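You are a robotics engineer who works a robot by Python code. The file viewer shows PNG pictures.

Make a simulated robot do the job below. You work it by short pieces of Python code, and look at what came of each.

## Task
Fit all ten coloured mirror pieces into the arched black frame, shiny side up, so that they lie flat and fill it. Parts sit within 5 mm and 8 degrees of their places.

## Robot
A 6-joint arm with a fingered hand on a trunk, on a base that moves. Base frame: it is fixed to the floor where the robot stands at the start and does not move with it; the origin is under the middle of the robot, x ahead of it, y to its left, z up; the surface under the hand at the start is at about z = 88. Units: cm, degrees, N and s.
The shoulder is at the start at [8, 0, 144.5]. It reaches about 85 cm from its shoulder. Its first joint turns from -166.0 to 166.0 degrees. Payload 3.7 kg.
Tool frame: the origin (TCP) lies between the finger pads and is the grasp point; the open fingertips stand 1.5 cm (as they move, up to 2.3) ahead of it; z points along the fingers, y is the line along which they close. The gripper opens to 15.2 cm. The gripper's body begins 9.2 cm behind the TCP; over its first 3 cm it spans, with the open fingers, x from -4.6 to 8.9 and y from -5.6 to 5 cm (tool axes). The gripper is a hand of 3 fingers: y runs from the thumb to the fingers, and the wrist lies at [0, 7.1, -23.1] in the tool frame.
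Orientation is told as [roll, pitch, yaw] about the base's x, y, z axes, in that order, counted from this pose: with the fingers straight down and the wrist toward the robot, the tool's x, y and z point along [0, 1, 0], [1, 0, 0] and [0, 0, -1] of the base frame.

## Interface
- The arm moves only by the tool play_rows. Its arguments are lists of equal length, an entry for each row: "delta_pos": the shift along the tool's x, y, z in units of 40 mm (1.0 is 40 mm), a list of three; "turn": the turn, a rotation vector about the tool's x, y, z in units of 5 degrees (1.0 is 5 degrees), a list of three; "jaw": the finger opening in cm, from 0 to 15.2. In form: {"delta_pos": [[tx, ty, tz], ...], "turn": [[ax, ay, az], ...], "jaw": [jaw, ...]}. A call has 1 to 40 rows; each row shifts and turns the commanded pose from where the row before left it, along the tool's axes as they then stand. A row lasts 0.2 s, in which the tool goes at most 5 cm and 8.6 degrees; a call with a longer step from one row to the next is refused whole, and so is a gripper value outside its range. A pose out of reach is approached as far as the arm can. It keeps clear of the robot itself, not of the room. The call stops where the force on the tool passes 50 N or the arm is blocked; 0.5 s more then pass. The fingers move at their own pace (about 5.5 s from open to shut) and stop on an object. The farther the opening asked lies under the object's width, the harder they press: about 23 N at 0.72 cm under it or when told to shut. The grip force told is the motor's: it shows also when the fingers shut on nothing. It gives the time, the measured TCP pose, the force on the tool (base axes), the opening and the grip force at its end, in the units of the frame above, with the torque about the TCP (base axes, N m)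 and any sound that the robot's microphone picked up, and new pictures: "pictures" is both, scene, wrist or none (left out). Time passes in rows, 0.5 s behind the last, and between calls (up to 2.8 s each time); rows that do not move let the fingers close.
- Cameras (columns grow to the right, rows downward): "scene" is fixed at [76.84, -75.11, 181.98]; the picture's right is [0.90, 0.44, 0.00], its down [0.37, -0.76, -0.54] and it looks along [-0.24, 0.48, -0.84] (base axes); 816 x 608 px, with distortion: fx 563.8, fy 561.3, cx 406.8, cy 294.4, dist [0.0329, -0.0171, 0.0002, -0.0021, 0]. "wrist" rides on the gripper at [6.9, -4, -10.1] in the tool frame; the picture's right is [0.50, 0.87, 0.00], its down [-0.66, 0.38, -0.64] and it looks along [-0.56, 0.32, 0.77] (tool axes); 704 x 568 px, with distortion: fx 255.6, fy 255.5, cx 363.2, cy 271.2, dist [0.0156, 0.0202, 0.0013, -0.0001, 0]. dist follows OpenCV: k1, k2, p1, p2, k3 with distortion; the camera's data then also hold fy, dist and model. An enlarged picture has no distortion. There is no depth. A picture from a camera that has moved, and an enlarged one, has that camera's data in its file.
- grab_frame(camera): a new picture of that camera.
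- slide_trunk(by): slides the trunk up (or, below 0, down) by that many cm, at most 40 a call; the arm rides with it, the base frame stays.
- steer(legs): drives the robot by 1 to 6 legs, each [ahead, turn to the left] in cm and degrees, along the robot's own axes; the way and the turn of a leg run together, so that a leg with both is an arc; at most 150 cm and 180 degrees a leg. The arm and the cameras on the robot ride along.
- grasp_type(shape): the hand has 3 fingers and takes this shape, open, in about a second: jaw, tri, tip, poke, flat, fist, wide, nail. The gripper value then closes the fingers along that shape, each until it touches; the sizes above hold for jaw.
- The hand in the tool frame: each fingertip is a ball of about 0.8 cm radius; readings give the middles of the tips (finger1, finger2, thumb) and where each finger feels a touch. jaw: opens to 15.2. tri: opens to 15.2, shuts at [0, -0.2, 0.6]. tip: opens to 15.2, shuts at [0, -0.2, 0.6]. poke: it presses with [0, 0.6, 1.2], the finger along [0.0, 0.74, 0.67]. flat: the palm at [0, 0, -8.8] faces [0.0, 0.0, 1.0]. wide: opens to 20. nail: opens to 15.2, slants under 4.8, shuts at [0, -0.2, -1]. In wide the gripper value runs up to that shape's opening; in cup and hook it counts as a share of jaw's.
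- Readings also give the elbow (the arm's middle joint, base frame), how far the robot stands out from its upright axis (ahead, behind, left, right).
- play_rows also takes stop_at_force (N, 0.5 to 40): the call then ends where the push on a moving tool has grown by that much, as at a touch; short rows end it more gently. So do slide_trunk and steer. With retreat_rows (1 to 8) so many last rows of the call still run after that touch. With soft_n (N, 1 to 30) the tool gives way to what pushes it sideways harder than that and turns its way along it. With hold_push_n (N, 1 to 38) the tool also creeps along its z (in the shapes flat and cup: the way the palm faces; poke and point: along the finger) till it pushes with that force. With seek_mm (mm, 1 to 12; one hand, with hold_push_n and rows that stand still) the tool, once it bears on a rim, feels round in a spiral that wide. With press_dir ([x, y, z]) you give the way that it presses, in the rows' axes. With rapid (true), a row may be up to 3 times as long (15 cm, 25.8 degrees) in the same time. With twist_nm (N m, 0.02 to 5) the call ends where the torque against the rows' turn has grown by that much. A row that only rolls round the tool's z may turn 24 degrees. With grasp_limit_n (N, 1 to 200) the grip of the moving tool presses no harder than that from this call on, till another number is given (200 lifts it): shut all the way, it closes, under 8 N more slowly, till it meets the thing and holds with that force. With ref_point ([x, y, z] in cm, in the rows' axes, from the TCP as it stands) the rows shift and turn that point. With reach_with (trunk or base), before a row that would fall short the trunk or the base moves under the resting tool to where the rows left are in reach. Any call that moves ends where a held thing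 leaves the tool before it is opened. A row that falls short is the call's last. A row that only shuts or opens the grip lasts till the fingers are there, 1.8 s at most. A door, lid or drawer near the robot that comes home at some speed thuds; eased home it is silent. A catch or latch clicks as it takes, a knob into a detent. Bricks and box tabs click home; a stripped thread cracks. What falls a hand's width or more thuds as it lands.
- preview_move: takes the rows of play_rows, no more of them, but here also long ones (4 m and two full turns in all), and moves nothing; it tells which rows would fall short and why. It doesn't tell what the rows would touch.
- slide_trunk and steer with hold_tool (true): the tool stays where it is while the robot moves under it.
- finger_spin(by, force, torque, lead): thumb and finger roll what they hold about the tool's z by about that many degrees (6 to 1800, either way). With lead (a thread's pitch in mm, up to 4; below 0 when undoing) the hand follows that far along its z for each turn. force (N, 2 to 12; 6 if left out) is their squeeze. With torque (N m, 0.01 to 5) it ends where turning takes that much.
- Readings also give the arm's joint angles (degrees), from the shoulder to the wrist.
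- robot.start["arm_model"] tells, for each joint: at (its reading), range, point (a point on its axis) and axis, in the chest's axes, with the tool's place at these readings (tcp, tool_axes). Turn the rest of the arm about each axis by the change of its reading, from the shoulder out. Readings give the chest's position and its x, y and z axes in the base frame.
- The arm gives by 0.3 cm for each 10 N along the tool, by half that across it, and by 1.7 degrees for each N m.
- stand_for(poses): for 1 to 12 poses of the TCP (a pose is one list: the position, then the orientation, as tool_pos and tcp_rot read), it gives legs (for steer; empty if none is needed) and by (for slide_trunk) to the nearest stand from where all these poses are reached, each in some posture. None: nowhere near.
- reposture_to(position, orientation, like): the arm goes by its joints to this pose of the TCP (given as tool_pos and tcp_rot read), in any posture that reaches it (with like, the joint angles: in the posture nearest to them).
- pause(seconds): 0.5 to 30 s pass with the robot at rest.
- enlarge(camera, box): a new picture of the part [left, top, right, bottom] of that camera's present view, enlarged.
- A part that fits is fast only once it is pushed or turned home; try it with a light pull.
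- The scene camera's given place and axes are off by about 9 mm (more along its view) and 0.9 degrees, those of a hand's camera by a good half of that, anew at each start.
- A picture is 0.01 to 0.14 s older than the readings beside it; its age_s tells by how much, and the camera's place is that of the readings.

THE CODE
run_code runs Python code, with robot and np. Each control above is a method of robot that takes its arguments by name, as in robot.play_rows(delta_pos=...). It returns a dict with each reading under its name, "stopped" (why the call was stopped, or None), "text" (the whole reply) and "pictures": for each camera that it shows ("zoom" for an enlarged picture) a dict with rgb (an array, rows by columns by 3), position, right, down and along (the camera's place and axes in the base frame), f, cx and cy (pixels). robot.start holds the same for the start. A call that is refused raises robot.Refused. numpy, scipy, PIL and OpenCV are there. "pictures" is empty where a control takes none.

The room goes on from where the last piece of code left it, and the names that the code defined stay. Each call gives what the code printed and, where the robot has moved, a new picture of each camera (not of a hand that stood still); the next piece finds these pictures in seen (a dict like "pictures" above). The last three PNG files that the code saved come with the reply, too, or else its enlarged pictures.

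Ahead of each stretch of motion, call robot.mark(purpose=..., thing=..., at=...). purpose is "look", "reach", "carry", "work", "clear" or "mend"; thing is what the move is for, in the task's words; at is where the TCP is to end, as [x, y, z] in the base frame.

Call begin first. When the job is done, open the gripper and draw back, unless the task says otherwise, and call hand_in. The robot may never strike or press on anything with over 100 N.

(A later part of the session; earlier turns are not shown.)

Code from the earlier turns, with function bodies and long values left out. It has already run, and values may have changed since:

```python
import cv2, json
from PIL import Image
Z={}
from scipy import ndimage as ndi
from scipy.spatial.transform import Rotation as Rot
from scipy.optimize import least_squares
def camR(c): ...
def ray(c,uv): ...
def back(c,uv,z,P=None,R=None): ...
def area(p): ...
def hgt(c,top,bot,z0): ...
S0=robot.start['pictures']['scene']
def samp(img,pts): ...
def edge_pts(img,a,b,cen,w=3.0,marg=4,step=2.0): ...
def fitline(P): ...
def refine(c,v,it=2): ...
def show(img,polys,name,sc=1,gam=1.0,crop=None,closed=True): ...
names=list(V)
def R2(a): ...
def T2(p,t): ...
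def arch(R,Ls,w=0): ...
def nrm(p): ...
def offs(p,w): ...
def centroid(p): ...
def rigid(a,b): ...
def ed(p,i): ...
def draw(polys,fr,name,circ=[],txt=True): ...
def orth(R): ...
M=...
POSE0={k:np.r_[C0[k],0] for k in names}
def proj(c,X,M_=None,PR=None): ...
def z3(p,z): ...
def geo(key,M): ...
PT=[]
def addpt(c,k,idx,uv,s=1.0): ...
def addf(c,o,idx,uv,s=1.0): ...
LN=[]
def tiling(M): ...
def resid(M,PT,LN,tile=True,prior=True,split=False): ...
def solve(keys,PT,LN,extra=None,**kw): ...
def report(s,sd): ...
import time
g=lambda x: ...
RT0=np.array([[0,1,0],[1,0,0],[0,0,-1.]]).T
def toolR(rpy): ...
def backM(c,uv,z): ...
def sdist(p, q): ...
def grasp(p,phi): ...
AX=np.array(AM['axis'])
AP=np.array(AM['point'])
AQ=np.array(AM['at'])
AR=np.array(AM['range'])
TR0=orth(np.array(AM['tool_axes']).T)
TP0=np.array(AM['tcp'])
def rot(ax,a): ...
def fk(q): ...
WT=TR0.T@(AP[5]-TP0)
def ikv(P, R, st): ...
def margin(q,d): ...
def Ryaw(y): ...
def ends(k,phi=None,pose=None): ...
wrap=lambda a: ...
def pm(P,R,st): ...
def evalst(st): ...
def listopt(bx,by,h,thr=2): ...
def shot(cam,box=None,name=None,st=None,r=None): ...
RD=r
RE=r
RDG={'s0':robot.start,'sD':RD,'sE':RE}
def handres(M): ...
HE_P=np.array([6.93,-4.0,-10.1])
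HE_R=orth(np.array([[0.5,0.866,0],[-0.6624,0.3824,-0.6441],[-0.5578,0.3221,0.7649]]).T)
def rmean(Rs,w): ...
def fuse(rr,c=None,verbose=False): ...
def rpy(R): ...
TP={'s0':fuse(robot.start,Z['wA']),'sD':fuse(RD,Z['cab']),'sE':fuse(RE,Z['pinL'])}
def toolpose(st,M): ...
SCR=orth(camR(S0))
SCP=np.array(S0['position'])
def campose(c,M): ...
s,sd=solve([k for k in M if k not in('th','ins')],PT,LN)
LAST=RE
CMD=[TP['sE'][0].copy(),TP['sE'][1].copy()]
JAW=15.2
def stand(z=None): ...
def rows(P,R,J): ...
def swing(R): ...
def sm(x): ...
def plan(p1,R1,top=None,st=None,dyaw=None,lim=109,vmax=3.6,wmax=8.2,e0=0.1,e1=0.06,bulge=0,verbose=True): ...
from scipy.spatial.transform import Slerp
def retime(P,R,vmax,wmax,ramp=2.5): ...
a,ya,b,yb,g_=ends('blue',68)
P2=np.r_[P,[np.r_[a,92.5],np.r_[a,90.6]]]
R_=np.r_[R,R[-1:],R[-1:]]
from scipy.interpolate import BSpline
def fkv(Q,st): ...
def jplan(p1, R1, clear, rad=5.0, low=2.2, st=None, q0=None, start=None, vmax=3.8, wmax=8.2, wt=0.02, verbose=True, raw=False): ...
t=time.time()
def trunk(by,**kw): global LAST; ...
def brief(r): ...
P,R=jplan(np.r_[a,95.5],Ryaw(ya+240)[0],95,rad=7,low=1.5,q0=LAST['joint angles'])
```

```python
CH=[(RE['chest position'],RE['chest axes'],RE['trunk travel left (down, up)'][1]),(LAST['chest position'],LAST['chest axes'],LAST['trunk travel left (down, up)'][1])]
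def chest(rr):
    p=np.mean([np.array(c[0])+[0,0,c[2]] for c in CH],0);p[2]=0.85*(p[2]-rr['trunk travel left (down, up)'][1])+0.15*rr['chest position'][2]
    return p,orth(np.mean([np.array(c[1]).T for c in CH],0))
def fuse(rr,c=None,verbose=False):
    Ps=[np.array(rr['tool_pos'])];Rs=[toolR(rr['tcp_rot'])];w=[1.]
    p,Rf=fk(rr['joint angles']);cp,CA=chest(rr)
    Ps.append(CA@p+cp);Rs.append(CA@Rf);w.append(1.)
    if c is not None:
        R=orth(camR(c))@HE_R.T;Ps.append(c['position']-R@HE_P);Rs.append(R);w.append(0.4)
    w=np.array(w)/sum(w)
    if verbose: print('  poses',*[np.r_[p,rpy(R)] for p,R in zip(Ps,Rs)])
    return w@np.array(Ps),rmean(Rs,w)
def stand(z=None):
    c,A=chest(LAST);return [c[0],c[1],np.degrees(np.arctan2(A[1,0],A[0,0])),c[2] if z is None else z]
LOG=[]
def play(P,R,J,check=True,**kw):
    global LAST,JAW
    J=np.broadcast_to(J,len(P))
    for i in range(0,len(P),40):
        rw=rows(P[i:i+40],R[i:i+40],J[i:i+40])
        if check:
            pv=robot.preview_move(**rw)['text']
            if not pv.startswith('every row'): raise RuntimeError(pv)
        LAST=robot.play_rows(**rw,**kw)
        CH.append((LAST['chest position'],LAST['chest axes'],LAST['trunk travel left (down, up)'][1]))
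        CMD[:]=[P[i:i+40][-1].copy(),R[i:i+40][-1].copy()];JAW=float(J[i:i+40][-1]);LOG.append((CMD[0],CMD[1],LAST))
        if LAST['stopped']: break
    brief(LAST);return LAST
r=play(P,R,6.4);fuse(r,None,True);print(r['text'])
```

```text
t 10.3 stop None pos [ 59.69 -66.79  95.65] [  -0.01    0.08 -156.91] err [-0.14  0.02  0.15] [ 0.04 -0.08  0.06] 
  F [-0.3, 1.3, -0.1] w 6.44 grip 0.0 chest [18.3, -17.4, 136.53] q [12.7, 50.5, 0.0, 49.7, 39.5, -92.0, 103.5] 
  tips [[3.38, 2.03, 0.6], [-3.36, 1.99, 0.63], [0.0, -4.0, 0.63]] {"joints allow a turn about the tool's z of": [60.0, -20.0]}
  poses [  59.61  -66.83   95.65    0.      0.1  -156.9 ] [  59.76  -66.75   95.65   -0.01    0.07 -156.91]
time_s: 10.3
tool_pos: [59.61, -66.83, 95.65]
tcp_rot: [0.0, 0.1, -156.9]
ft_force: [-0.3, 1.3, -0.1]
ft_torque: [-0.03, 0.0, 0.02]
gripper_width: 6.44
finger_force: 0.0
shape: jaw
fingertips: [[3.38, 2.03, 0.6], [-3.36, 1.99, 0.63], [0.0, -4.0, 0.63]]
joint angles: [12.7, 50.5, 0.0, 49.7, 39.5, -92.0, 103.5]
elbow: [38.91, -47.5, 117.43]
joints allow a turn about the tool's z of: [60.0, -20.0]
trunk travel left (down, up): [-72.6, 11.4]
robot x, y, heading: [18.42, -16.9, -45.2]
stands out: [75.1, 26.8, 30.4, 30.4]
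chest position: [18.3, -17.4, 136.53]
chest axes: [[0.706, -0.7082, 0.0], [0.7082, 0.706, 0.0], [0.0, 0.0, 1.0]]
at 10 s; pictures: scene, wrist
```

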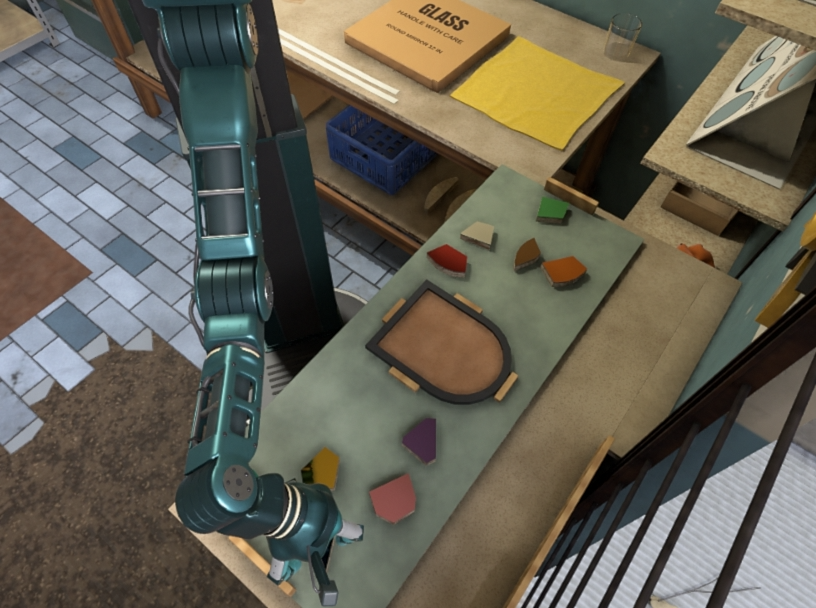

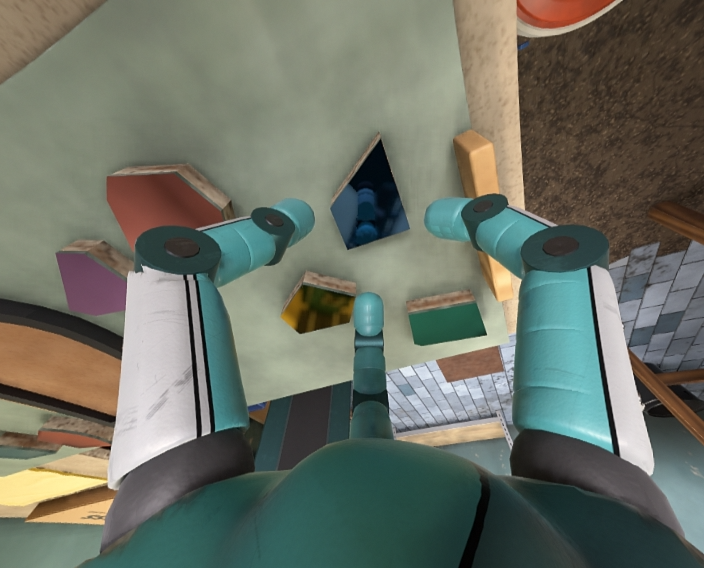

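```python
CHP=[np.array(LAST['chest position']),orth(np.array(LAST['chest axes']).T),LAST['trunk travel left (down, up)'][1]]
def chest(rr):
    A=np.array(rr['chest axes'])
    if abs(A[2,0])+abs(A[2,1])<1e-5: return np.array(rr['chest position']),orth(A.T)
    p=CHP[0].copy();p[2]+=CHP[2]-rr['trunk travel left (down, up)'][1];return p,CHP[1]
NST=0
def newstate():
    global NST
    NST+=1;st='s%d'%NST;RDG[st]=LAST;c=shot('wrist',None,st+'_full',st,LAST);TP[st]=fuse(LAST,c,True);return st
def zoomto(cam,st,X,name,pad=12):
    c=Z[st+'_full'] if cam=='wrist' else S0;uv=proj(c,np.array(X));H,W=c['rgb'].shape[:2]
    lo,hi=uv.min(0)-pad,uv.max(0)+pad;m=(lo+hi)/2;s=min(1,max((hi-lo)[0]/W,(hi-lo)[1]/H,1/8.))*np.array([W,H])/2
    m=np.clip(m,s,[W,H]-s);return shot(cam,np.r_[m-s,m+s],name,st,LAST)
def fmask(c,rad=1.0):
    H,W=c['rgb'].shape[:2];m=np.zeros((H,W),np.uint8)
    if 'st' not in c: return m
    p,R=toolpose(c['st'],M);PR=campose(c,M)
    for t in RDG[c['st']]['fingertips']:
        t=np.array(t);rho=np.hypot(*t[:2]);u=np.r_[t[:2]/rho,0]
        j2=u*np.interp(rho,[0.8,4,8.4],[2.4,5.1,8.1])+[0,0,-1.1];j1=u*np.interp(rho,[0.8,4,8.4],[5.2,6.2,6.95])+[0,0,-4.4];j0=u*3.5+[0,0,-9.5]
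        for a_,b_,r_ in ((t,j2,1.1),(j2,j1,1.25),(j1,j0,1.55)):
            for s_ in np.linspace(0,1,7):
                X=p+R@(a_+s_*(b_-a_))+SPH*r_*rad
                if ((X-PR[0])@PR[1])[:,2].min()>0.5: cv2.fillConvexPoly(m,cv2.convexHull(np.clip(proj(c,X,PR=PR),-9000,9000).astype(np.int32)),1)
    return m
SPH=np.random.default_rng(0).normal(size=(150,3));SPH/=np.linalg.norm(SPH,axis=1)[:,None]
st=newstate()
for k in ('blue','pink','yellow','teal','purple'):
    zoomto('wrist',st,np.r_[geo((k,'top','0'),M),geo((k,'bot','0'),M)],st+'_'+k,16)
c=shot('wrist',[240,150,510,360],st+'_tips',st,LAST)
def ov(cn,keys,name=None,sc=1,gam=0.7,mask=False,pts=None):
    c=Z[cn];img=c['rgb'].copy()
    if mask: img[fmask(c)>0]//=2
    im=show(img,[(proj(c,geo(k,M)),(255,255,0) if k[1] in('top','in','out') else (0,255,255)) for k in keys],None,sc,gam)
    for l in pts or []:
        if l[0]==cn:
            for q in l[3]: cv2.circle(im,tuple(int(round(x)) for x in (q+.5)*sc-.5),3,(255,0,255),1,cv2.LINE_AA)
    if name: Image.fromarray(im).save(f'im/{name}.png')
    return im
ims=[ov(st+'_'+k,[(k,'top','0'),(k,'bot','0')]) for k in ('blue','pink','yellow','teal')]
Image.fromarray(np.r_[np.c_['1',ims[0],ims[1]],np.c_['1',ims[2],ims[3]]]).save('im/a.png')
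ov(st+'_tips',[],'b',2);ov(st+'_full',[('F','in'),('F','out')],'c',mask=True);
```

```text
poses [  59.61  -66.83   95.65    0.      0.1  -156.9 ] [  59.77  -66.76   95.66    0.02    0.07 -156.91] [  59.93  -66.65   95.66    0.12    0.13 -156.95]
at 10 s; pictures: a.png, b.png, c.png
```

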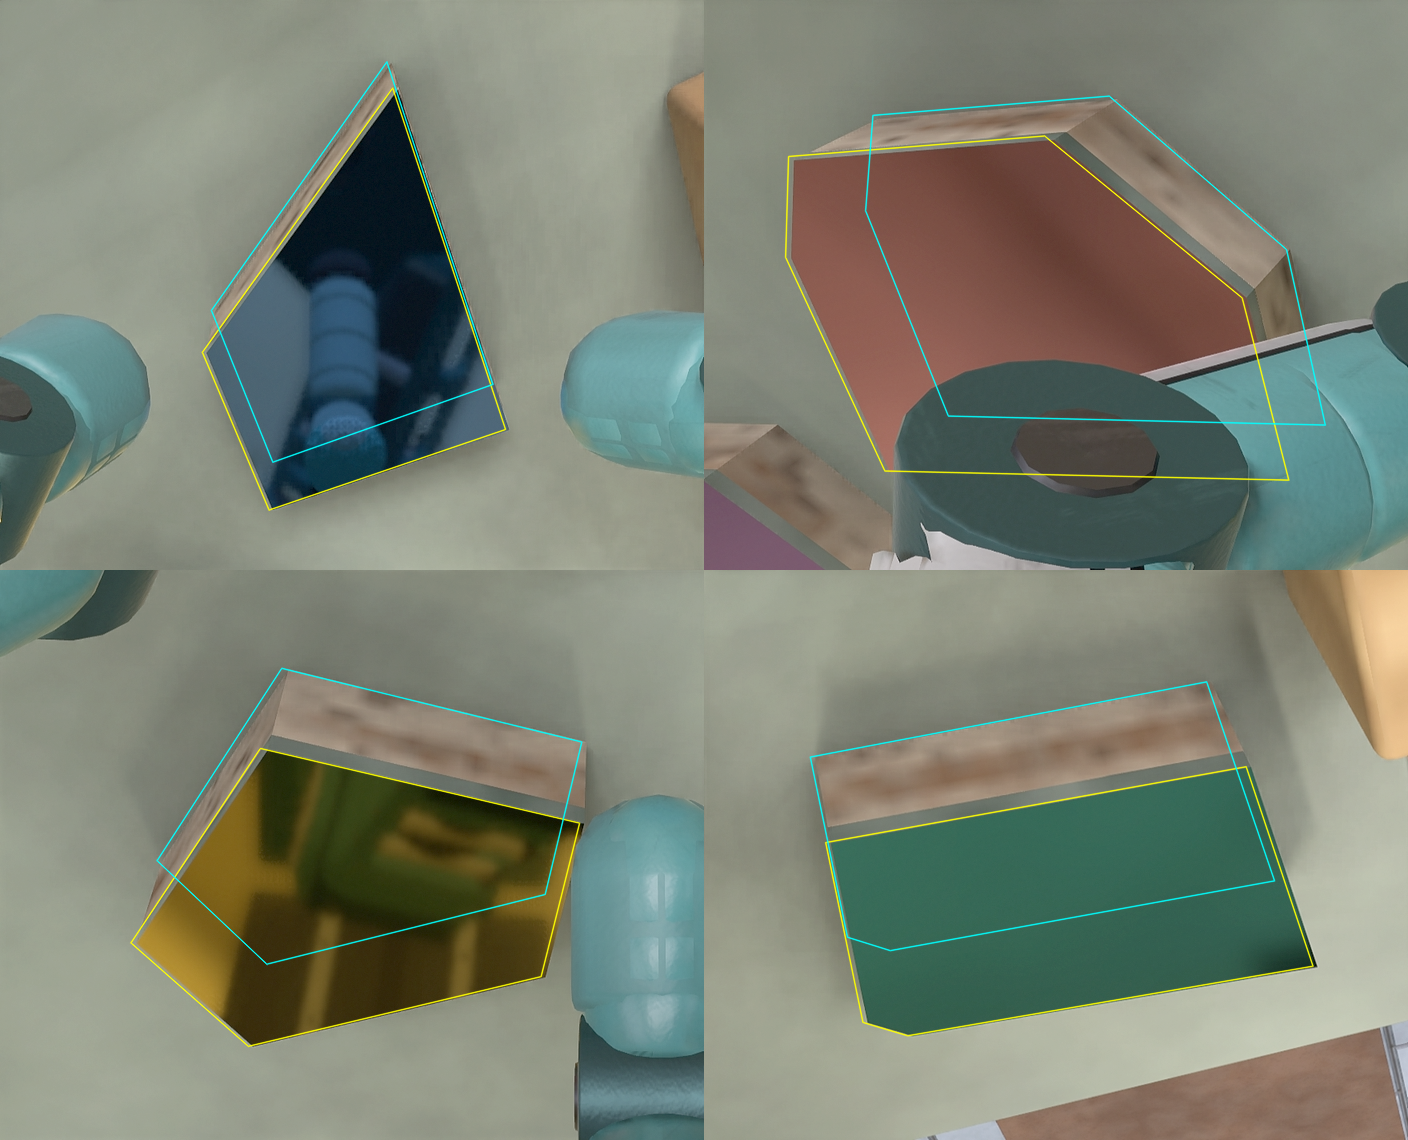

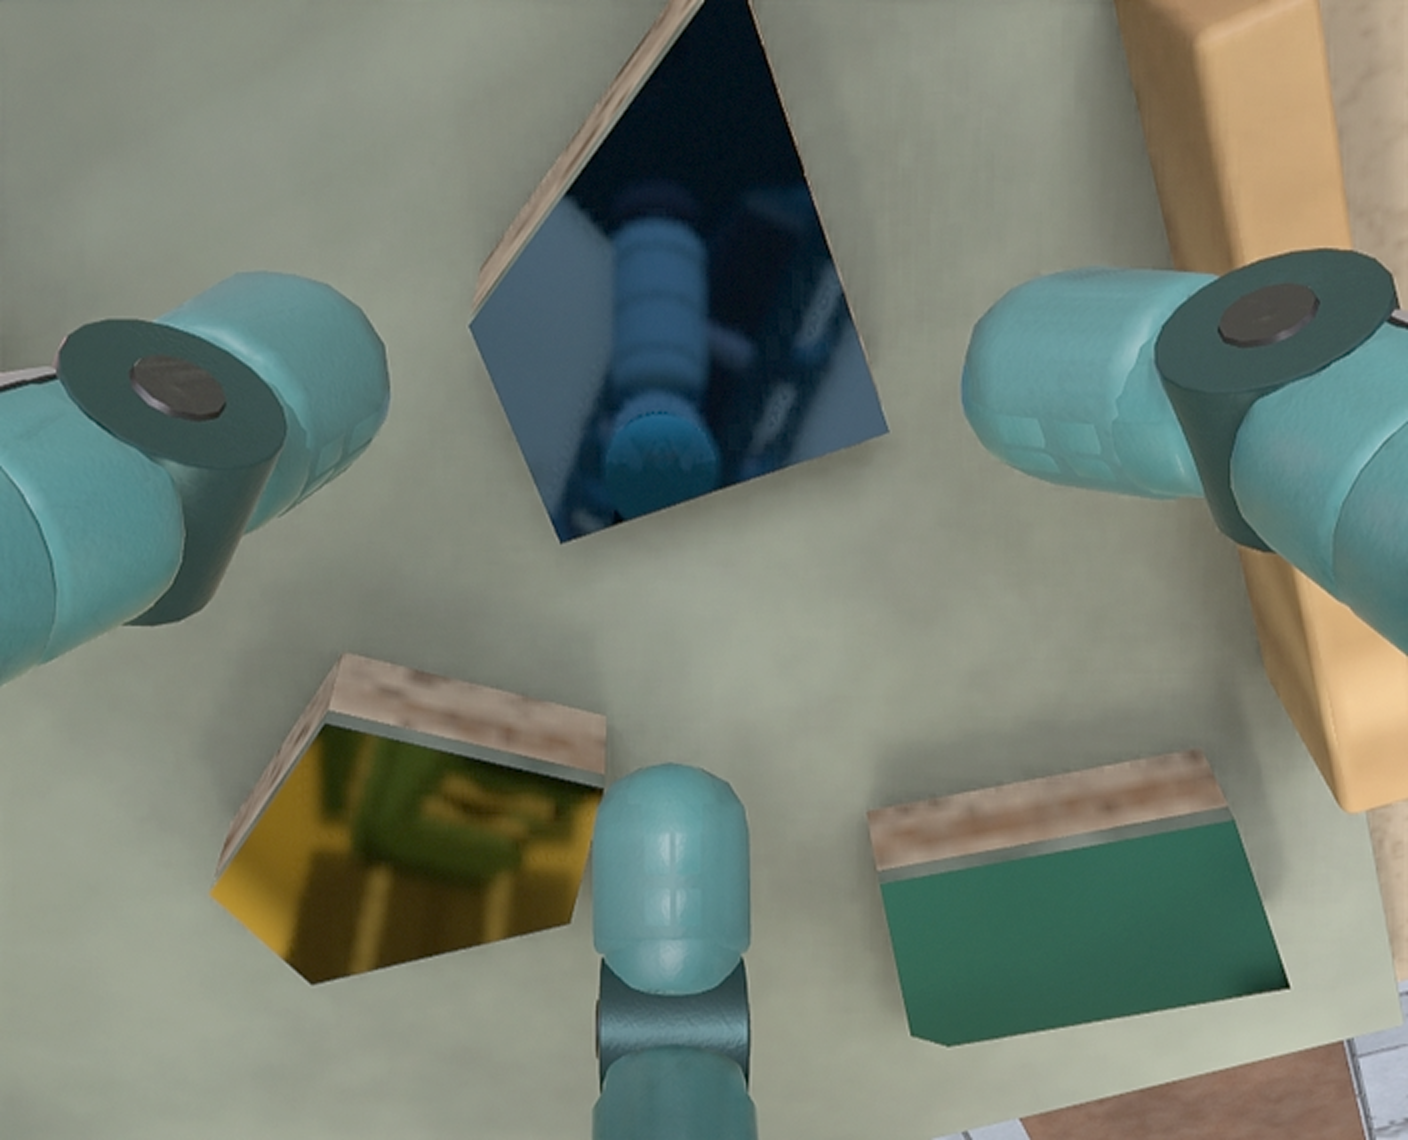

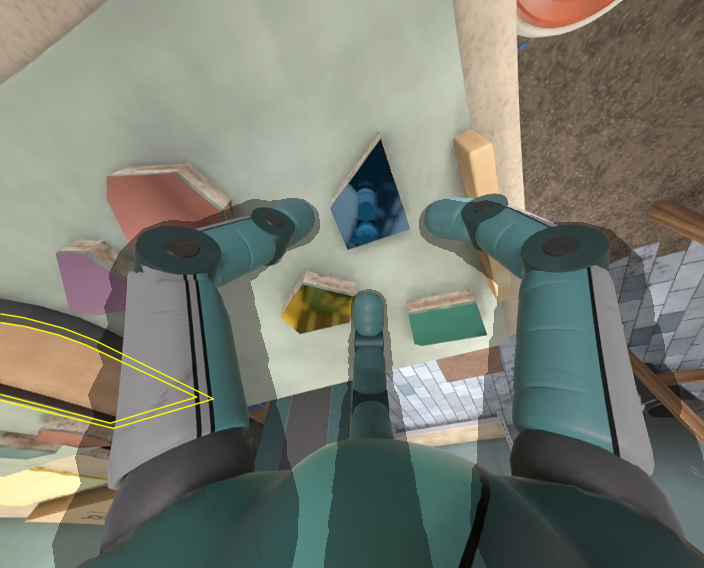

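```python
def prism(top,bot):
    up=top[0]-bot[0];up=np.cross(top[1]-top[0],top[-1]-top[0]);up/=np.linalg.norm(up)
    n=np.cross(np.roll(top,-1,0)-top,up);n/=np.linalg.norm(n,axis=1)[:,None]
    N=np.r_[n,[up],[-up]];return N,np.r_[(n*top).sum(1),up@top[0],-up@bot[0]]
def hit(C,X,pr,grow):
    N,d=pr;a=N@C-d-grow;b=(X-C)@N.T
    with np.errstate(all='ignore'): t=-a/b
    return np.maximum(np.where(b<0,t,-9).max(1),0)<np.minimum(np.where(b>0,t,9).min(1),1)
def rimprisms():
    i,o=geo(('F','in'),M),geo(('F','out'),M);out=[]
    for j in range(len(i)):
        j2=(j+1)%len(i);top=np.array([o[j],o[j2],i[j2],i[j]]);out.append(prism(top,top-[0,0,M['hr'][0]]))
    return out
WHERE={k:'0' for k in names}
def measure(cn,key,w=6,where=None,edges=None,sig=0.5,minlen=12,thr=4.0,rad=1.0):
    where=where or WHERE;c=Z[cn]
    if 'flt' not in c: c['flt']=ndi.gaussian_filter(c['rgb'].astype(np.float32),(0.6,0.6,0))
    if 'msk' not in c: c['msk']=fmask(c,rad)
    img=c['flt'];H,W=img.shape[:2];PR=campose(c,M);X=geo(key,M);n_=len(X)
    occ=[prism(geo((k,'top',s),M),geo((k,'bot',s),M)) for k,s in where.items() if k!=key[0]]
    if key[0]!='F' and key[1]=='bot': occ+=rimprisms()
    I=[];U=[];S=[]
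    for i in (edges if edges is not None else range(n_)):
        A,Bb=X[i],X[(i+1)%n_];no=np.array([(Bb-A)[1],-(Bb-A)[0],0]);no/=np.linalg.norm(no);v=PR[0]-(A+Bb)/2;face=no@v/np.linalg.norm(v)
        if key[1] in('bot','base') and face<0.15: continue
        if key[1]=='floor' and face>-0.15: continue
        if key[1]=='in' and face<0.03: continue
        if key[1]=='out' and face>-0.03: continue
        if min(((np.array([A,Bb])-PR[0])@PR[1])[:,2])<2: continue
        a,b=proj(c,np.array([A,Bb]),PR=PR);L=np.linalg.norm(b-a)
        if L<minlen+8: continue
        t=(b-a)/L;n=np.array([t[1],-t[0]]);Xs=A+np.linspace(0,1,int(min(L/2,900)))[:,None]*(Bb-A);P=proj(c,Xs,PR=PR);s=(P-a)@t
        ok=(s>4+w/2)&(s<L-4-w/2)&(P[:,0]>w+2)&(P[:,0]<W-w-3)&(P[:,1]>w+2)&(P[:,1]<H-w-3)
        P,Xs,s=P[ok],Xs[ok],s[ok]
        if len(P)<5: continue
        ok=c['msk'][P[:,1].astype(int),P[:,0].astype(int)]==0
        for pr in occ: ok&=~hit(PR[0],Xs,pr,0.0 if key[1]=='top' else 0.08)
        P,s=P[ok],s[ok]
        if len(P)<5 or np.ptp(s)<minlen: continue
        ds=np.arange(-w-1,w+1.01,0.25);Cc=samp(img,P[:,None]+ds[None,:,None]*n);G=np.linalg.norm(Cc[:,4:]-Cc[:,:-4],axis=-1);ds=ds[2:-2]
        u=(s-s[0])/np.ptp(s);o=np.arange(-w+1,w-0.99,0.5);o0,o1=[x.ravel() for x in np.meshgrid(o,o)];k_=np.abs(o1-o0)<=0.6+0.05*np.ptp(s);o0,o1=o0[k_],o1[k_]
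        ix=np.round((o0[:,None]+(o1-o0)[:,None]*u-ds[0])*4).astype(int);scr=np.sqrt(G)[np.arange(len(s)),ix].mean(1);j=scr.argmax()
        d0=o0[j]+(o1[j]-o0[j])*u
        for _ in range(2):
            Wt=G**2*np.exp(-0.5*((ds-d0[:,None])/1.0)**2);d=(Wt*ds).sum(1)/(Wt.sum(1)+1e-9);g=G[np.arange(len(s)),np.clip(np.round((d-ds[0])*4).astype(int),0,len(ds)-1)]
            good=(g>max(thr,0.25*np.median(g)))&(np.abs(d-d0)<0.6)
            if good.sum()<5: break
            pf=np.polyfit(u[good],d[good],1);d0=np.polyval(pf,u)
        if good.sum()<max(5,0.5*len(s)) or np.ptp(s[good])<minlen: continue
        gi=np.nonzero(good)[0]
        for m in (gi[len(gi)//8],gi[-1-len(gi)//8]): I.append(i);U.append(P[m]+d0[m]*n);S.append(sig*(1 if len(gi)>20 else 1.6))
    return [(cn,key,np.array(I),np.array(U),np.array(S))] if I else []
for k in ('wA','wB','wC'): Z[k]['st']='s0'
Z['fA']['st']='s0'
M['n_s1']=np.zeros(6)
five=('blue','pink','yellow','teal','purple')
LN=sum([measure('s1_'+k,(k,'top','0'),12) for k in five],[])
allk=lambda ex=():[k for k in M if k not in ex]
s,sd=solve(allk(('th','ins')),PT,LN);report(s,sd)
W0_={k:'0' for k in names}
def base_meas():
    L=[]
    for k in five: L+=measure('s1_'+k,(k,'top','0'),3,W0_)+measure('s1_'+k,(k,'bot','0'),6,W0_,sig=1)
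    for k in names: L+=measure(k if k!='red' else 'red2',(k,'top','0'),3,W0_,sig=0.35)+measure(k,(k,'bot','0'),4,W0_,sig=1)
    for cn in ('fA','fB','fC','wA','wB'):
        for o in ('in','out','floor','base'): L+=measure(cn,('F',o),4,W0_)
    return L
LN=base_meas()
s,sd=solve(allk(),PT,LN);report(s,sd);print(M['n_s1'],M['n_s0'])
for l,r_ in zip(LN,resid(M,[],LN,split=True)): print(l[0],l[1][1],l[2][::2],(r_*l[4]).round(1))
```

```text
cost 34.88545962934328 439
sc [-0.007  0.656 -0.102] [ 0.548 -0.15   1.747] sd [0.075 0.073 0.054] [0.117 0.142 0.169]
wc [0.198 0.227 0.304] [-0.386  0.045  0.046] sd [0.077 0.06  0.061] [0.023 0.104 0.128]
zt [88.934] sd [0.167]
hr [1.265] sd [0.042]
hf [0.488] sd [0.073]
fr [ 53.709 -26.166  -0.207] sd [0.043 0.051 0.001]
fd [ 7.791 12.971  1.386] sd [0.016 0.024 0.014]
gap [0.087 0.055] sd [0.029 0.035]
cost 79.71826526375848 757
sc [ 0.06   0.658 -0.087] [ 0.54  -0.055  1.709] sd [0.041 0.049 0.049] [0.079 0.106 0.171]
wc [0.15  0.206 0.291] [-0.365  0.055  0.014] sd [0.065 0.059 0.059] [0.025 0.104 0.127]
zt [89.004] sd [0.165]
th [1.7] sd [0.01]
hr [1.301] sd [0.02]
hf [0.51] sd [0.016]
fr [ 53.697 -26.191  -0.207] sd [0.039 0.046 0.001]
fd [ 7.796 12.988  1.376] sd [0.011 0.016 0.006]
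gap [0.093 0.057] sd [0.017 0.02 ]
ins [0.002] sd [0.006]
[-0.   -0.   -0.    0.02  0.04  0.02] [ 0.   -0.   -0.   -0.01 -0.02 -0.04]
s1_blue top [0 1 2 3] [-0.1 -0.1  0.1 -0.1 -0.   0.1  0.6  0.3]
s1_blue bot [1] [-0.3  0.1]
s1_pink top [1 2 3 4] [-0.1 -0.   0.9  0.7 -0.2 -0.1 -0.  -0.2]
s1_pink bot [0 1 2] [ 0.6  0.8 -0.  -0.1  0.5  0.6]
s1_yellow top [0 1 2 3 4] [ 0.1  0.2  0.2 -0.   1.2  0.4 -0.1 -0.2 -0.  -0. ]
s1_yellow bot [1 2] [-0.3 -0.2  0.8  0.3]
s1_teal top [0 1 2 3 4] [-0.2 -0.   0.1  0.  -0.1  0.  -0.1 -0.1  0.  -0. ]
s1_teal bot [0] [-0.4 -0.4]
s1_purple top [1 2 3 4 5] [-0.1 -0.1 -0.3 -0.4 -0.  -0.2  0.   0.1 -0.1  0. ]
s1_purple bot [1 2] [-0.2 -0.3 -0.3 -0.4]
teal top [0 1 2 3 4] [-0.   0.1  0.   0.  -0.  -0.  -0.  -0.   0.   0. ]
teal bot [0] [-0.3 -0.2]
yellow top [0 1 2 3 4] [-0.1 -0.  -0.1  0.  -1.  -0.6  0.2  0.1 -0.1 -0.1]
yellow bot [1] [-0.4 -0.2]
blue top [0 1 2 3] [ 0.1  0.1  0.   0.  -0.   0.1 -0.1 -0.2]
pink top [0 1 2 3 4 5] [ 0.1 -0.  -0.   0.  -1.8 -1.9  0.   0.1  0.1  0.1 -0.  -0.1]
pink bot [1 2] [ 0.  -0.2  1.   0.8]
purple top [0 1 2 3 4 5] [-0.   0.1  0.   0.2  0.2  0.2  0.   0.1  0.1  0.  -0.  -0. ]
purple bot [1 2] [-0.1 -0.  -0.1 -0. ]
red2 top [0 1 2 3 4 5 6 7] [ 0.   0.1  0.1  0.  -0.   0.1  0.1 -0.   0.   0.1  0.1  0.   0.1  0.   0.   0. ]
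red bot [0 1 2 3 4] [-0.1  1.5 -0.3 -0.3 -0.  -0.  -0.1 -0.2 -0.1 -0.3]
beige top [1 2 3 4] [-0.2 -0.1 -0.1 -0.  -0.1 -0.1  0.  -0.1]
beige bot [1] [ 0.1 -0.1]
brown top [0 1 2 3 4 5 6 7] [ 0.  -0.  -0.   0.1  0.1 -0.2  0.1  0.1  0.1  0.  -0.1  0.1  0.   0.1 -0.   0. ]
brown bot [3 4 5] [ 0.7  0.1  0.1  0.1 -0.1 -0.3]
orange top [0 1 2 3 4 5 6 7] [ 0.1  0.1  0.  -0.1 -0.1  0.   0.   0.  -0.1  0.1  0.   0.   0.1 -0.   0.   0.1]
orange bot [0 1 2 3 4 7] [ 0.  -0.2 -0.1  0.3  0.2 -0.1 -0.2  0.5 -0.  -0.  -0.2  0. ]
green top [0 2 3 4] [ 0.   0.   0.  -0.1 -0.   0.1 -0.  -0.1]
green bot [0] [-0.   0.1]
fA in [1] [-0.2 -0.3]
fA out [ 0 14] [-0.4 -0.3  0.  -0.2]
fA floor [ 0 14] [-0.2 -0.   0.2  0.1]
fA base [1] [-0.2 -0.3]
fB in [1 2 3 4 5 6 7 8] [ 0.  -0.   0.1  0.2  0.1  0.1  0.  -0.   0.  -0.  -0.  -0.1 -0.2 -0.3 -0.3 -0.2]
fB out [ 9 10 11 12 13] [-0.1 -0.1 -0.1 -0.1  0.  -0.1  0.  -0.1  0.  -0.1]
fB floor [10 11 12 13 14] [-0.2 -0.2 -0.3 -0.2 -0.2 -0.2 -0.2 -0.1 -0.2 -0.2]
fB base [1 2 3 4 5 6 7] [ 3.5 -0.5  0.3  0.4  0.4  0.3  0.3  0.2  0.2  0.1  0.   0.  -0.1 -0.9]
fC out [ 9 10 11 12 13 14] [ 0.  -0.   0.2  0.2  0.3  0.2  0.4  0.3  0.3  0.2 -0.1 -0.3]
fC floor [ 0 10 11 12 13 14] [0.1 0.1 0.  0.1 0.1 0.1 0.1 0.2 0.2 0.2 0.1 0. ]
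wA in [0] [-0.2  0.1]
wA out [ 1 14] [-0.1 -0.3 -0.3 -0.2]
wA floor [ 1 14] [ 0.  -0.1  0.2  0.2]
wA base [0] [-0.4  1.8]
wB in [0] [-0.1 -0. ]
wB out [ 1  2  3  4  5  6  7  8 14] [-0.1 -0.5 -0.2 -0.3 -0.3 -0.3 -0.3 -0.3 -0.2 -0.2  0.  -0.2 -0.4  0.   0.1  0.  -0.1 -0.1]
wB floor [ 1  2  3  4  5  6  7  8  9 14] [ 0.  -0.1 -0.2 -0.1 -0.1 -0.1 -0.1 -0.2 -0.1 -0.1 -0.1 -0.1 -0.1 -0.   0.   0.   0.1  0.1  0.1  0.1]
wB base [0] [-0.  -0.3]
at 10 s; pictures: none, as the robot has not moved
```

```python
def balls(cn,rad=0.8,dz=0):
    c=Z[cn];p,R=toolpose(c['st'],M);S=np.random.default_rng(1).normal(size=(3000,3));S/=np.linalg.norm(S,axis=1)[:,None]
    return [cv2.convexHull(proj(c,p+R@(np.array(t)+[0,0,dz])+rad*S).astype(np.float32))[:,0] for t in RDG[c['st']]['fingertips']]
show(Z['s1_tips']['rgb'],balls('s1_tips'),'b',2,0.8)
c=shot('scene',[255,505,380,600],'s1_sc','s1',LAST);show(c['rgb'],balls('s1_sc'),'c',2,0.7);
```

```text
at 10 s; pictures: b.png, c.png
```

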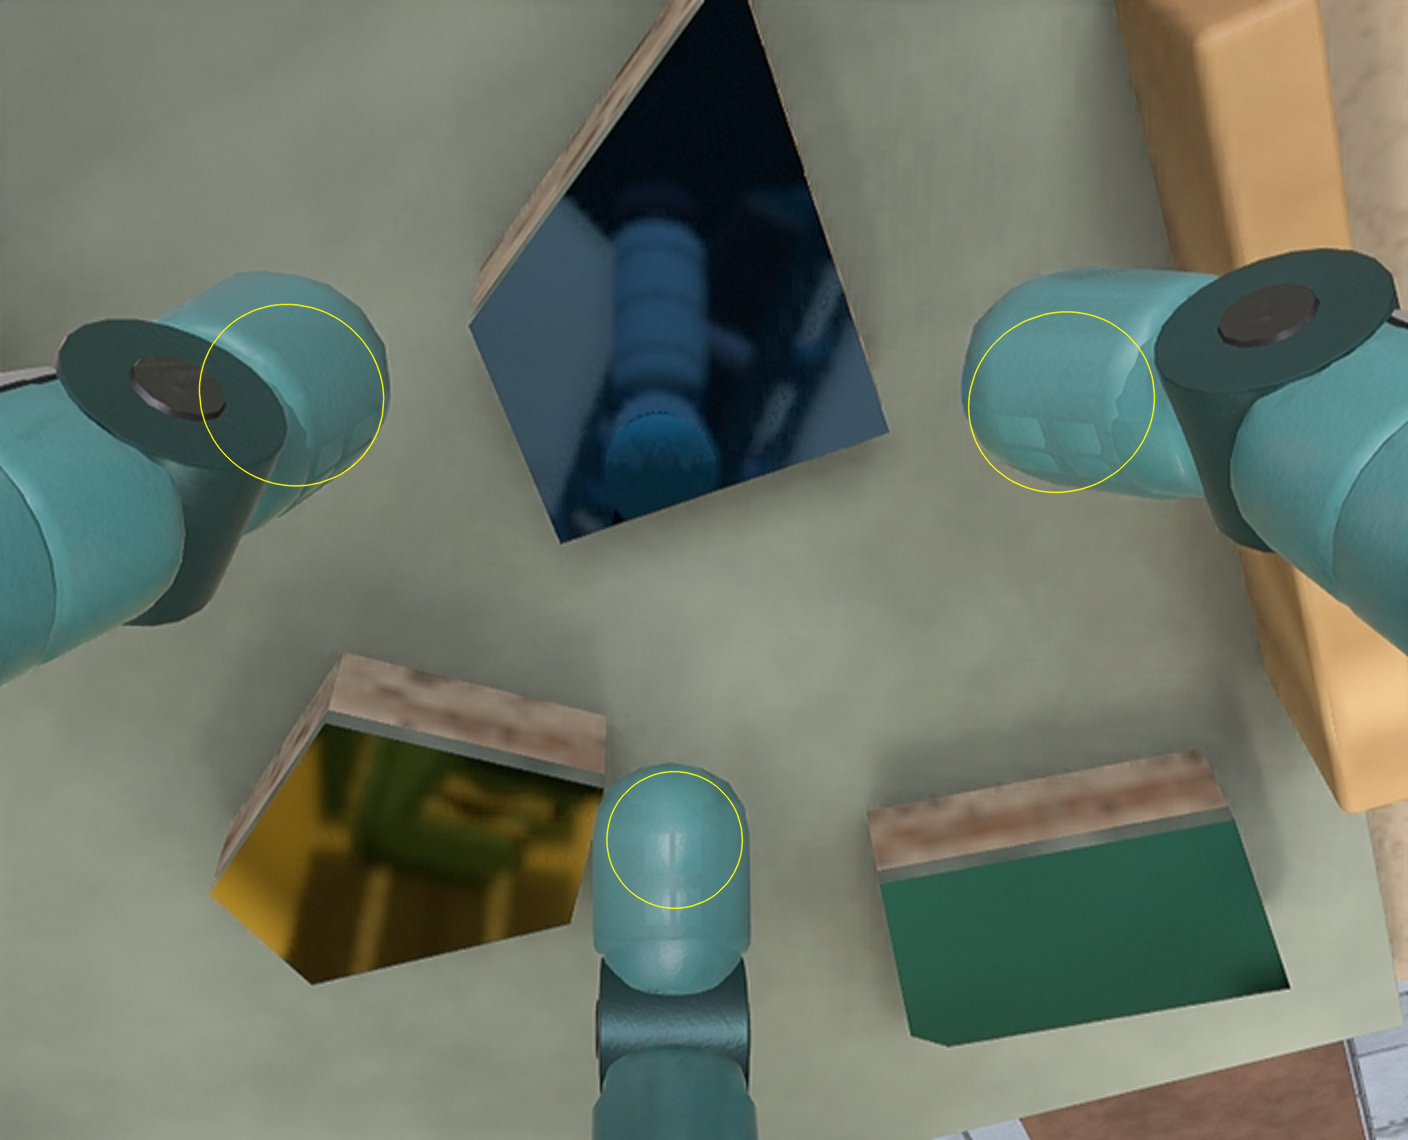

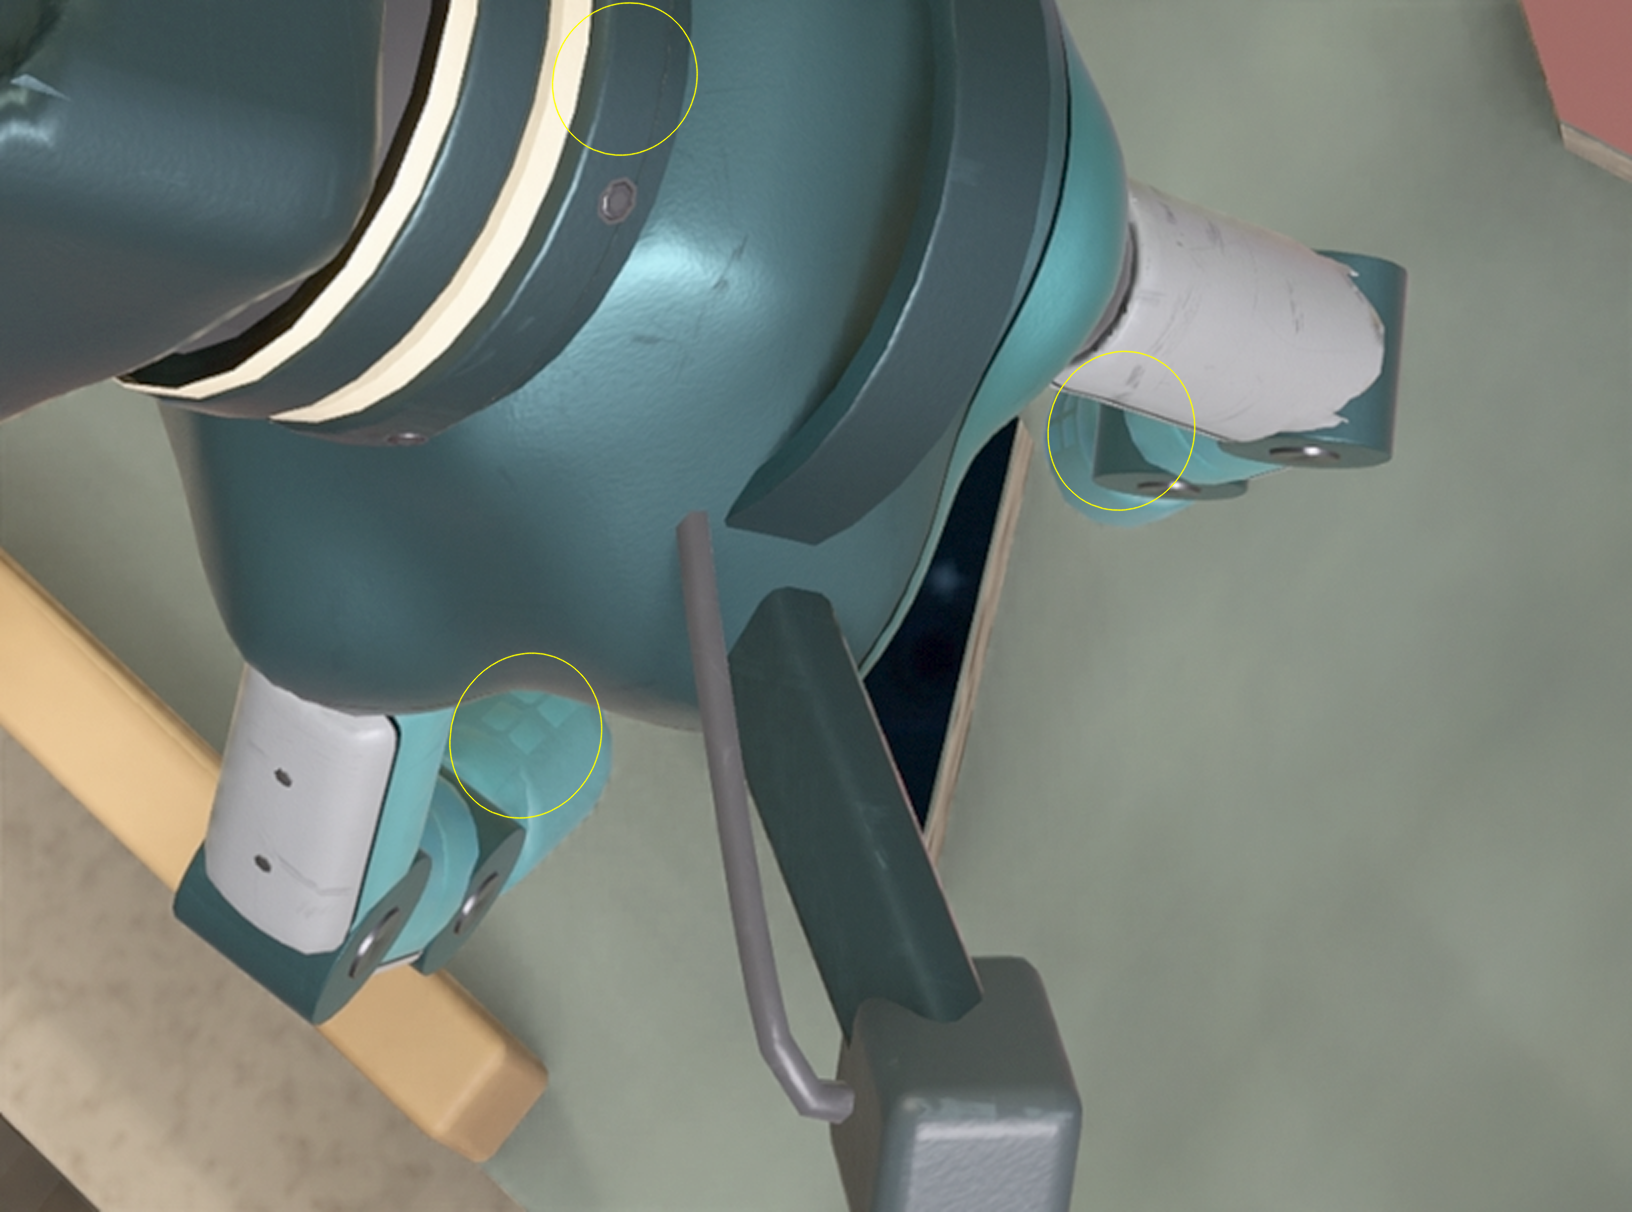

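```python
def line(p1,R1,vmax=1.6,wmax=5,ramp=2):
    return retime(np.array([CMD[0],p1],float),np.array([CMD[1],R1]),vmax,wmax,ramp)
def hold(P,R,n): return np.r_[P,np.repeat(P[-1:],n,0)],np.r_[R,np.repeat(R[-1:],n,0)]
def sync(st): CMD[:]=[x.copy() for x in toolpose(st,M)]
RB=0.85
a,ya,b,yb,g_=ends('blue',67);print(a,wrap(ya+240),g_)
sync('s1');zg=M['zt'][0]+1.7-0.2+0.62
robot.mark(purpose='reach',thing='blue mirror piece',at=[float(a[0]),float(a[1]),float(zg)])
P,R=line(np.r_[a,zg],Ryaw(ya+240)[0]);n=len(P);P,R=hold(P,R,3)
r=play(P,R,[5.8]*(n+1)+[0,0],grasp_limit_n=8);print(r['text'])
```

```text
[ 59.79 -66.82] -157.98044346759997 {'phi': 67, 'c': array([2.31, 5.72]), 'r': np.float64(3.121455116713167), 'tips': array([[ 3.53,  8.59],
       [-0.79,  5.34],
       [ 4.19,  3.22]]), 'edges': array([3, 0, 1]), 'ang': array([22.95, -7.03, -6.1 ]), 'mg': array([1.19, 2.41, 0.78])}
t 13.0 stop None pos [ 59.82 -66.87  91.03] [  -0.06    0.18 -157.79] err [ 0.04 -0.06 -0.09] [ 0.12 -0.14  0.19] 
  F [1.0, -0.1, -0.4] w 4.19 grip 7.8 chest [18.3, -17.4, 136.52] q [12.7, 51.5, 0.0, 37.6, 39.8, -82.9, 97.1] 
  tips [[2.38, 1.38, 0.61], [-2.53, 1.48, 0.59], [0.02, -2.89, 0.56]] {'mean force': [0.02, 0.5, -0.08], 'touch': [[2.05, 0.99, 0.59], [-2.11, 0.95, 0.66], [-0.09, -2.31, 0.61]], "joints allow a turn about the tool's z of": [60.0, -10.0]}
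time_s: 13.0
tool_pos: [59.77, -66.86, 91.0]
tcp_rot: [-0.1, 0.2, -157.8]
ft_force: [1.0, -0.1, -0.4]
mean force: [0.02, 0.5, -0.08]
ft_torque: [-0.01, 0.0, 0.04]
gripper_width: 4.19
finger_force: 7.8
shape: jaw
fingertips: [[2.38, 1.38, 0.61], [-2.53, 1.48, 0.59], [0.02, -2.89, 0.56]]
touch: [[2.05, 0.99, 0.59], [-2.11, 0.95, 0.66], [-0.09, -2.31, 0.61]]
joint angles: [12.7, 51.5, 0.0, 37.6, 39.8, -82.9, 97.1]
elbow: [39.0, -47.41, 117.91]
joints allow a turn about the tool's z of: [60.0, -10.0]
trunk travel left (down, up): [-72.6, 11.4]
robot x, y, heading: [18.42, -16.9, -45.2]
stands out: [75.2, 26.8, 30.4, 30.4]
chest position: [18.3, -17.4, 136.52]
chest axes: [[0.706, -0.7082, 0.0], [0.7082, 0.706, 0.0], [0.0, 0.0, 1.0]]
at 13 s; pictures: scene, wrist
```

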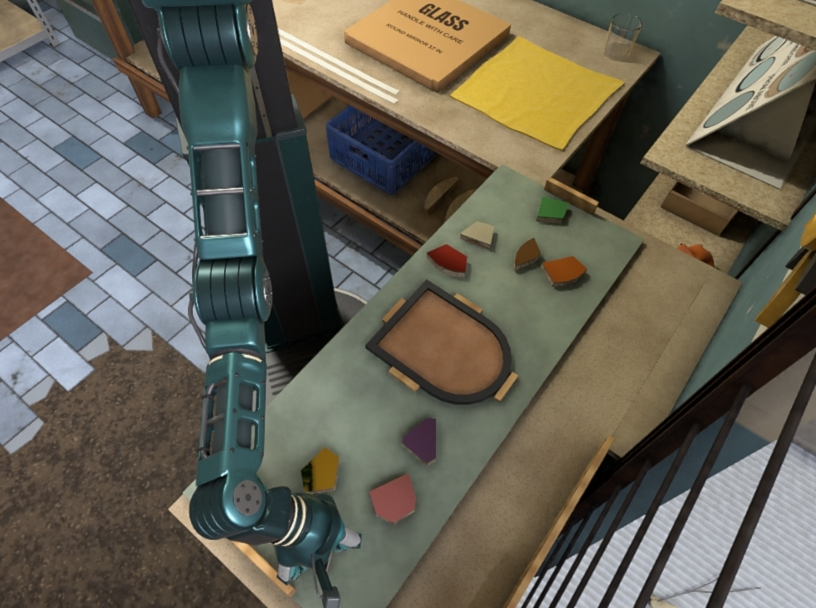

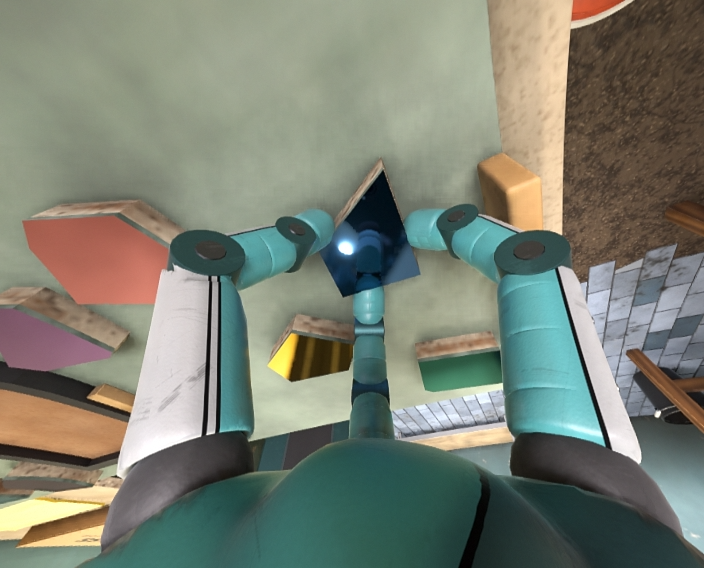

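```python
def pose6(k,st):
    if st=='0': return np.r_[POSE0[k],M['zt'][0],0,0]
    q=M['p_'+k+'_'+st]
    return q if len(q)==6 else np.r_[q,M['zt'][0]+(0 if st[0]=='t' else M['hf'][0]),0,0]
def toT(q): return np.array([q[0],q[1],q[3]]),Rot.from_rotvec([q[4],q[5],0]).as_matrix()@rot([0,0,1],np.degrees(q[2]))
def frT(p,R):
    tv,y=swing(R@RT0);return np.array([p[0],p[1],np.radians(y),p[2],tv[0],tv[1]])
def inhand(k,st):
    p,R=toolpose(st,M);q,Q=toT(pose6(k,st));return R.T@(q-p),R.T@Q
def f6(q): return 'xy %.3f %.3f z %.3f yaw %.2f tilt %.2f %.2f'%(q[0],q[1],q[3],np.degrees(q[2]),np.degrees(q[4]),np.degrees(q[5]))
def rms(L):
    for l,r_ in zip(L,resid(M,[],L,split=True)): print('  ',l[0],l[1][:2],l[2][::2],'max %.1f rms %.2f'%(np.abs(r_*l[4]).max(),np.sqrt(np.mean((r_*l[4])**2))))
def npri(st): return lambda N:np.r_[N['n_'+st][:3]/np.radians(0.1),N['n_'+st][3:]/0.08]
st=newstate();M['n_'+st]=np.zeros(6);M['p_blue_'+st]=pose6('blue','0');WHERE['blue']=st
for k in five: zoomto('wrist',st,np.r_[geo((k,'top','0'),M),geo((k,'bot','0'),M)],st+'_'+k,16)
for w in (12,3):
    L=sum([measure(st+'_'+k,(k,'top','0'),w) for k in five[1:]],[]);solve(['n_'+st],[],L,npri(st),tile=False,prior=False)
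for w in (14,3):
    L2=measure(st+'_blue',('blue','top',st),w)+(measure(st+'_blue',('blue','bot',st),4,sig=1) if w<5 else []);s,sd=solve(['p_blue_'+st],[],L2,lambda N:(N['p_blue_'+st]-pose6('blue','0'))/[1,1,.2,.2,.05,.05],tile=False,prior=False)
rms(L+L2);print(M['n_'+st],f6(pose6('blue','0')),'\n',f6(pose6('blue',st)),sd,toolpose(st,M)[0]);LN+=L
ov(st+'_blue',[('blue','top',st),('blue','bot',st)],'a',pts=L2);
```

```text
poses [  59.77  -66.86   91.     -0.1     0.2  -157.8 ] [  59.87  -66.89   91.07   -0.01    0.15 -157.78] [  59.86  -66.73   91.05   -0.05    0.26 -157.91]
   s2_pink ('pink', 'top') [1 2 3 4 5] max 0.5 rms 0.28
   s2_yellow ('yellow', 'top') [1 2 3 4] max 0.6 rms 0.33
   s2_teal ('teal', 'top') [0 1 2 3] max 0.4 rms 0.17
   s2_purple ('purple', 'top') [1 2 3 4 5] max 0.3 rms 0.18
   s2_blue ('blue', 'top') [0 1 2 3] max 0.1 rms 0.07
   s2_blue ('blue', 'bot') [1] max 0.2 rms 0.18
[-0.    0.   -0.   -0.01 -0.01  0.04] xy 58.682 -68.624 z 89.004 yaw 0.00 tilt 0.00 0.00 
 xy 58.720 -68.606 z 89.059 yaw -0.28 tilt -0.47 0.21 {'p_blue_s2': array([0.02, 0.02, 0.  , 0.03, 0.01, 0.  ])} [ 59.82 -66.85  91.07]
at 13 s; pictures: a.png
```

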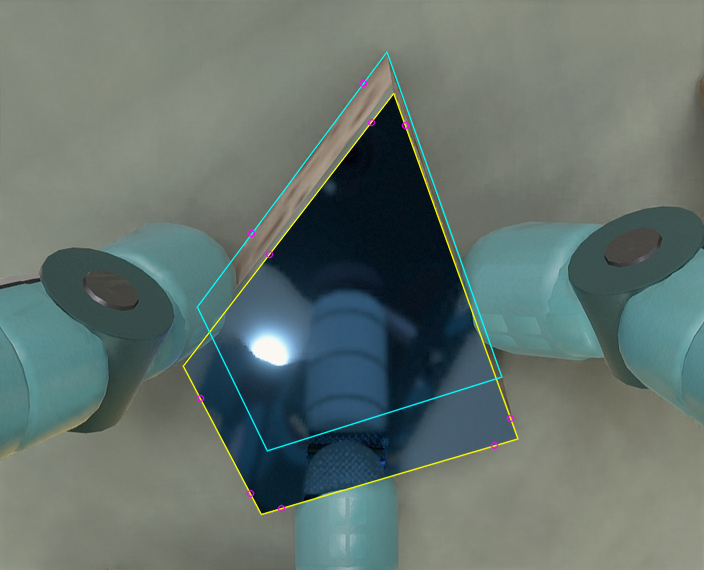

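```python
def target(k,du=0,dv=0,dth=0,dz=0):
    l=M['l_'+k];return np.r_[T2(l[:2]+[du,dv],M['fr']),l[2]+M['fr'][2]+np.radians(dth),M['zt'][0]+M['hf'][0]+dz,0,0]
def toolfor(q,ih):
    p,Q=toT(q);R=Q@ih[1].T;return p-R@ih[0],R
IH=inhand('blue',st);sync(st)
p1,R1=toolfor(target('blue',0.2,-0.2,0,1.7),IH);print(p1,rpy(R1))
np.seterr(invalid='ignore')
P,R=jplan(p1,R1,93.5,rad=5,low=2.1);print(len(P));print(np.c_[P,np.degrees(np.arccos(np.clip(-R[:,2,2],-1,1))),[swing(x)[1] for x in R]])
print(robot.preview_move(**rows(P[:40],R[:40],0))['text'])
```

```text
[ 57.21 -21.29  93.24] [ -0.37   0.52 115.53]
Traceback (most recent call last):
  File "code33", line 9, in <module>
    P,R=jplan(p1,R1,93.5,rad=5,low=2.1);print(len(P));print(np.c_[P,np.degrees(np.arccos(np.clip(-R[:,2,2],-1,1))),[swing(x)[1] for x in R]])
        ~~~~~^^^^^^^^^^^^^^^^^^^^^^^^^^
  File "code25", line 12, in jplan
    q,d=ikv(np.array([p0,p1]),np.array([R0,R1]),st)
        ~~~^^^^^^^^^^^^^^^^^^^^^^^^^^^^^^^^^^^^^^^^
  File "code12", line 21, in ikv
    b=np.degrees(np.arccos(np.clip((d*d-L1*L1-L2*L2)/(2*L1*L2),-1,1)))
                                              ~~^~~
TypeError: can't multiply sequence by non-int of type 'list'
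at 13 s; pictures: none, as the robot has not moved
```

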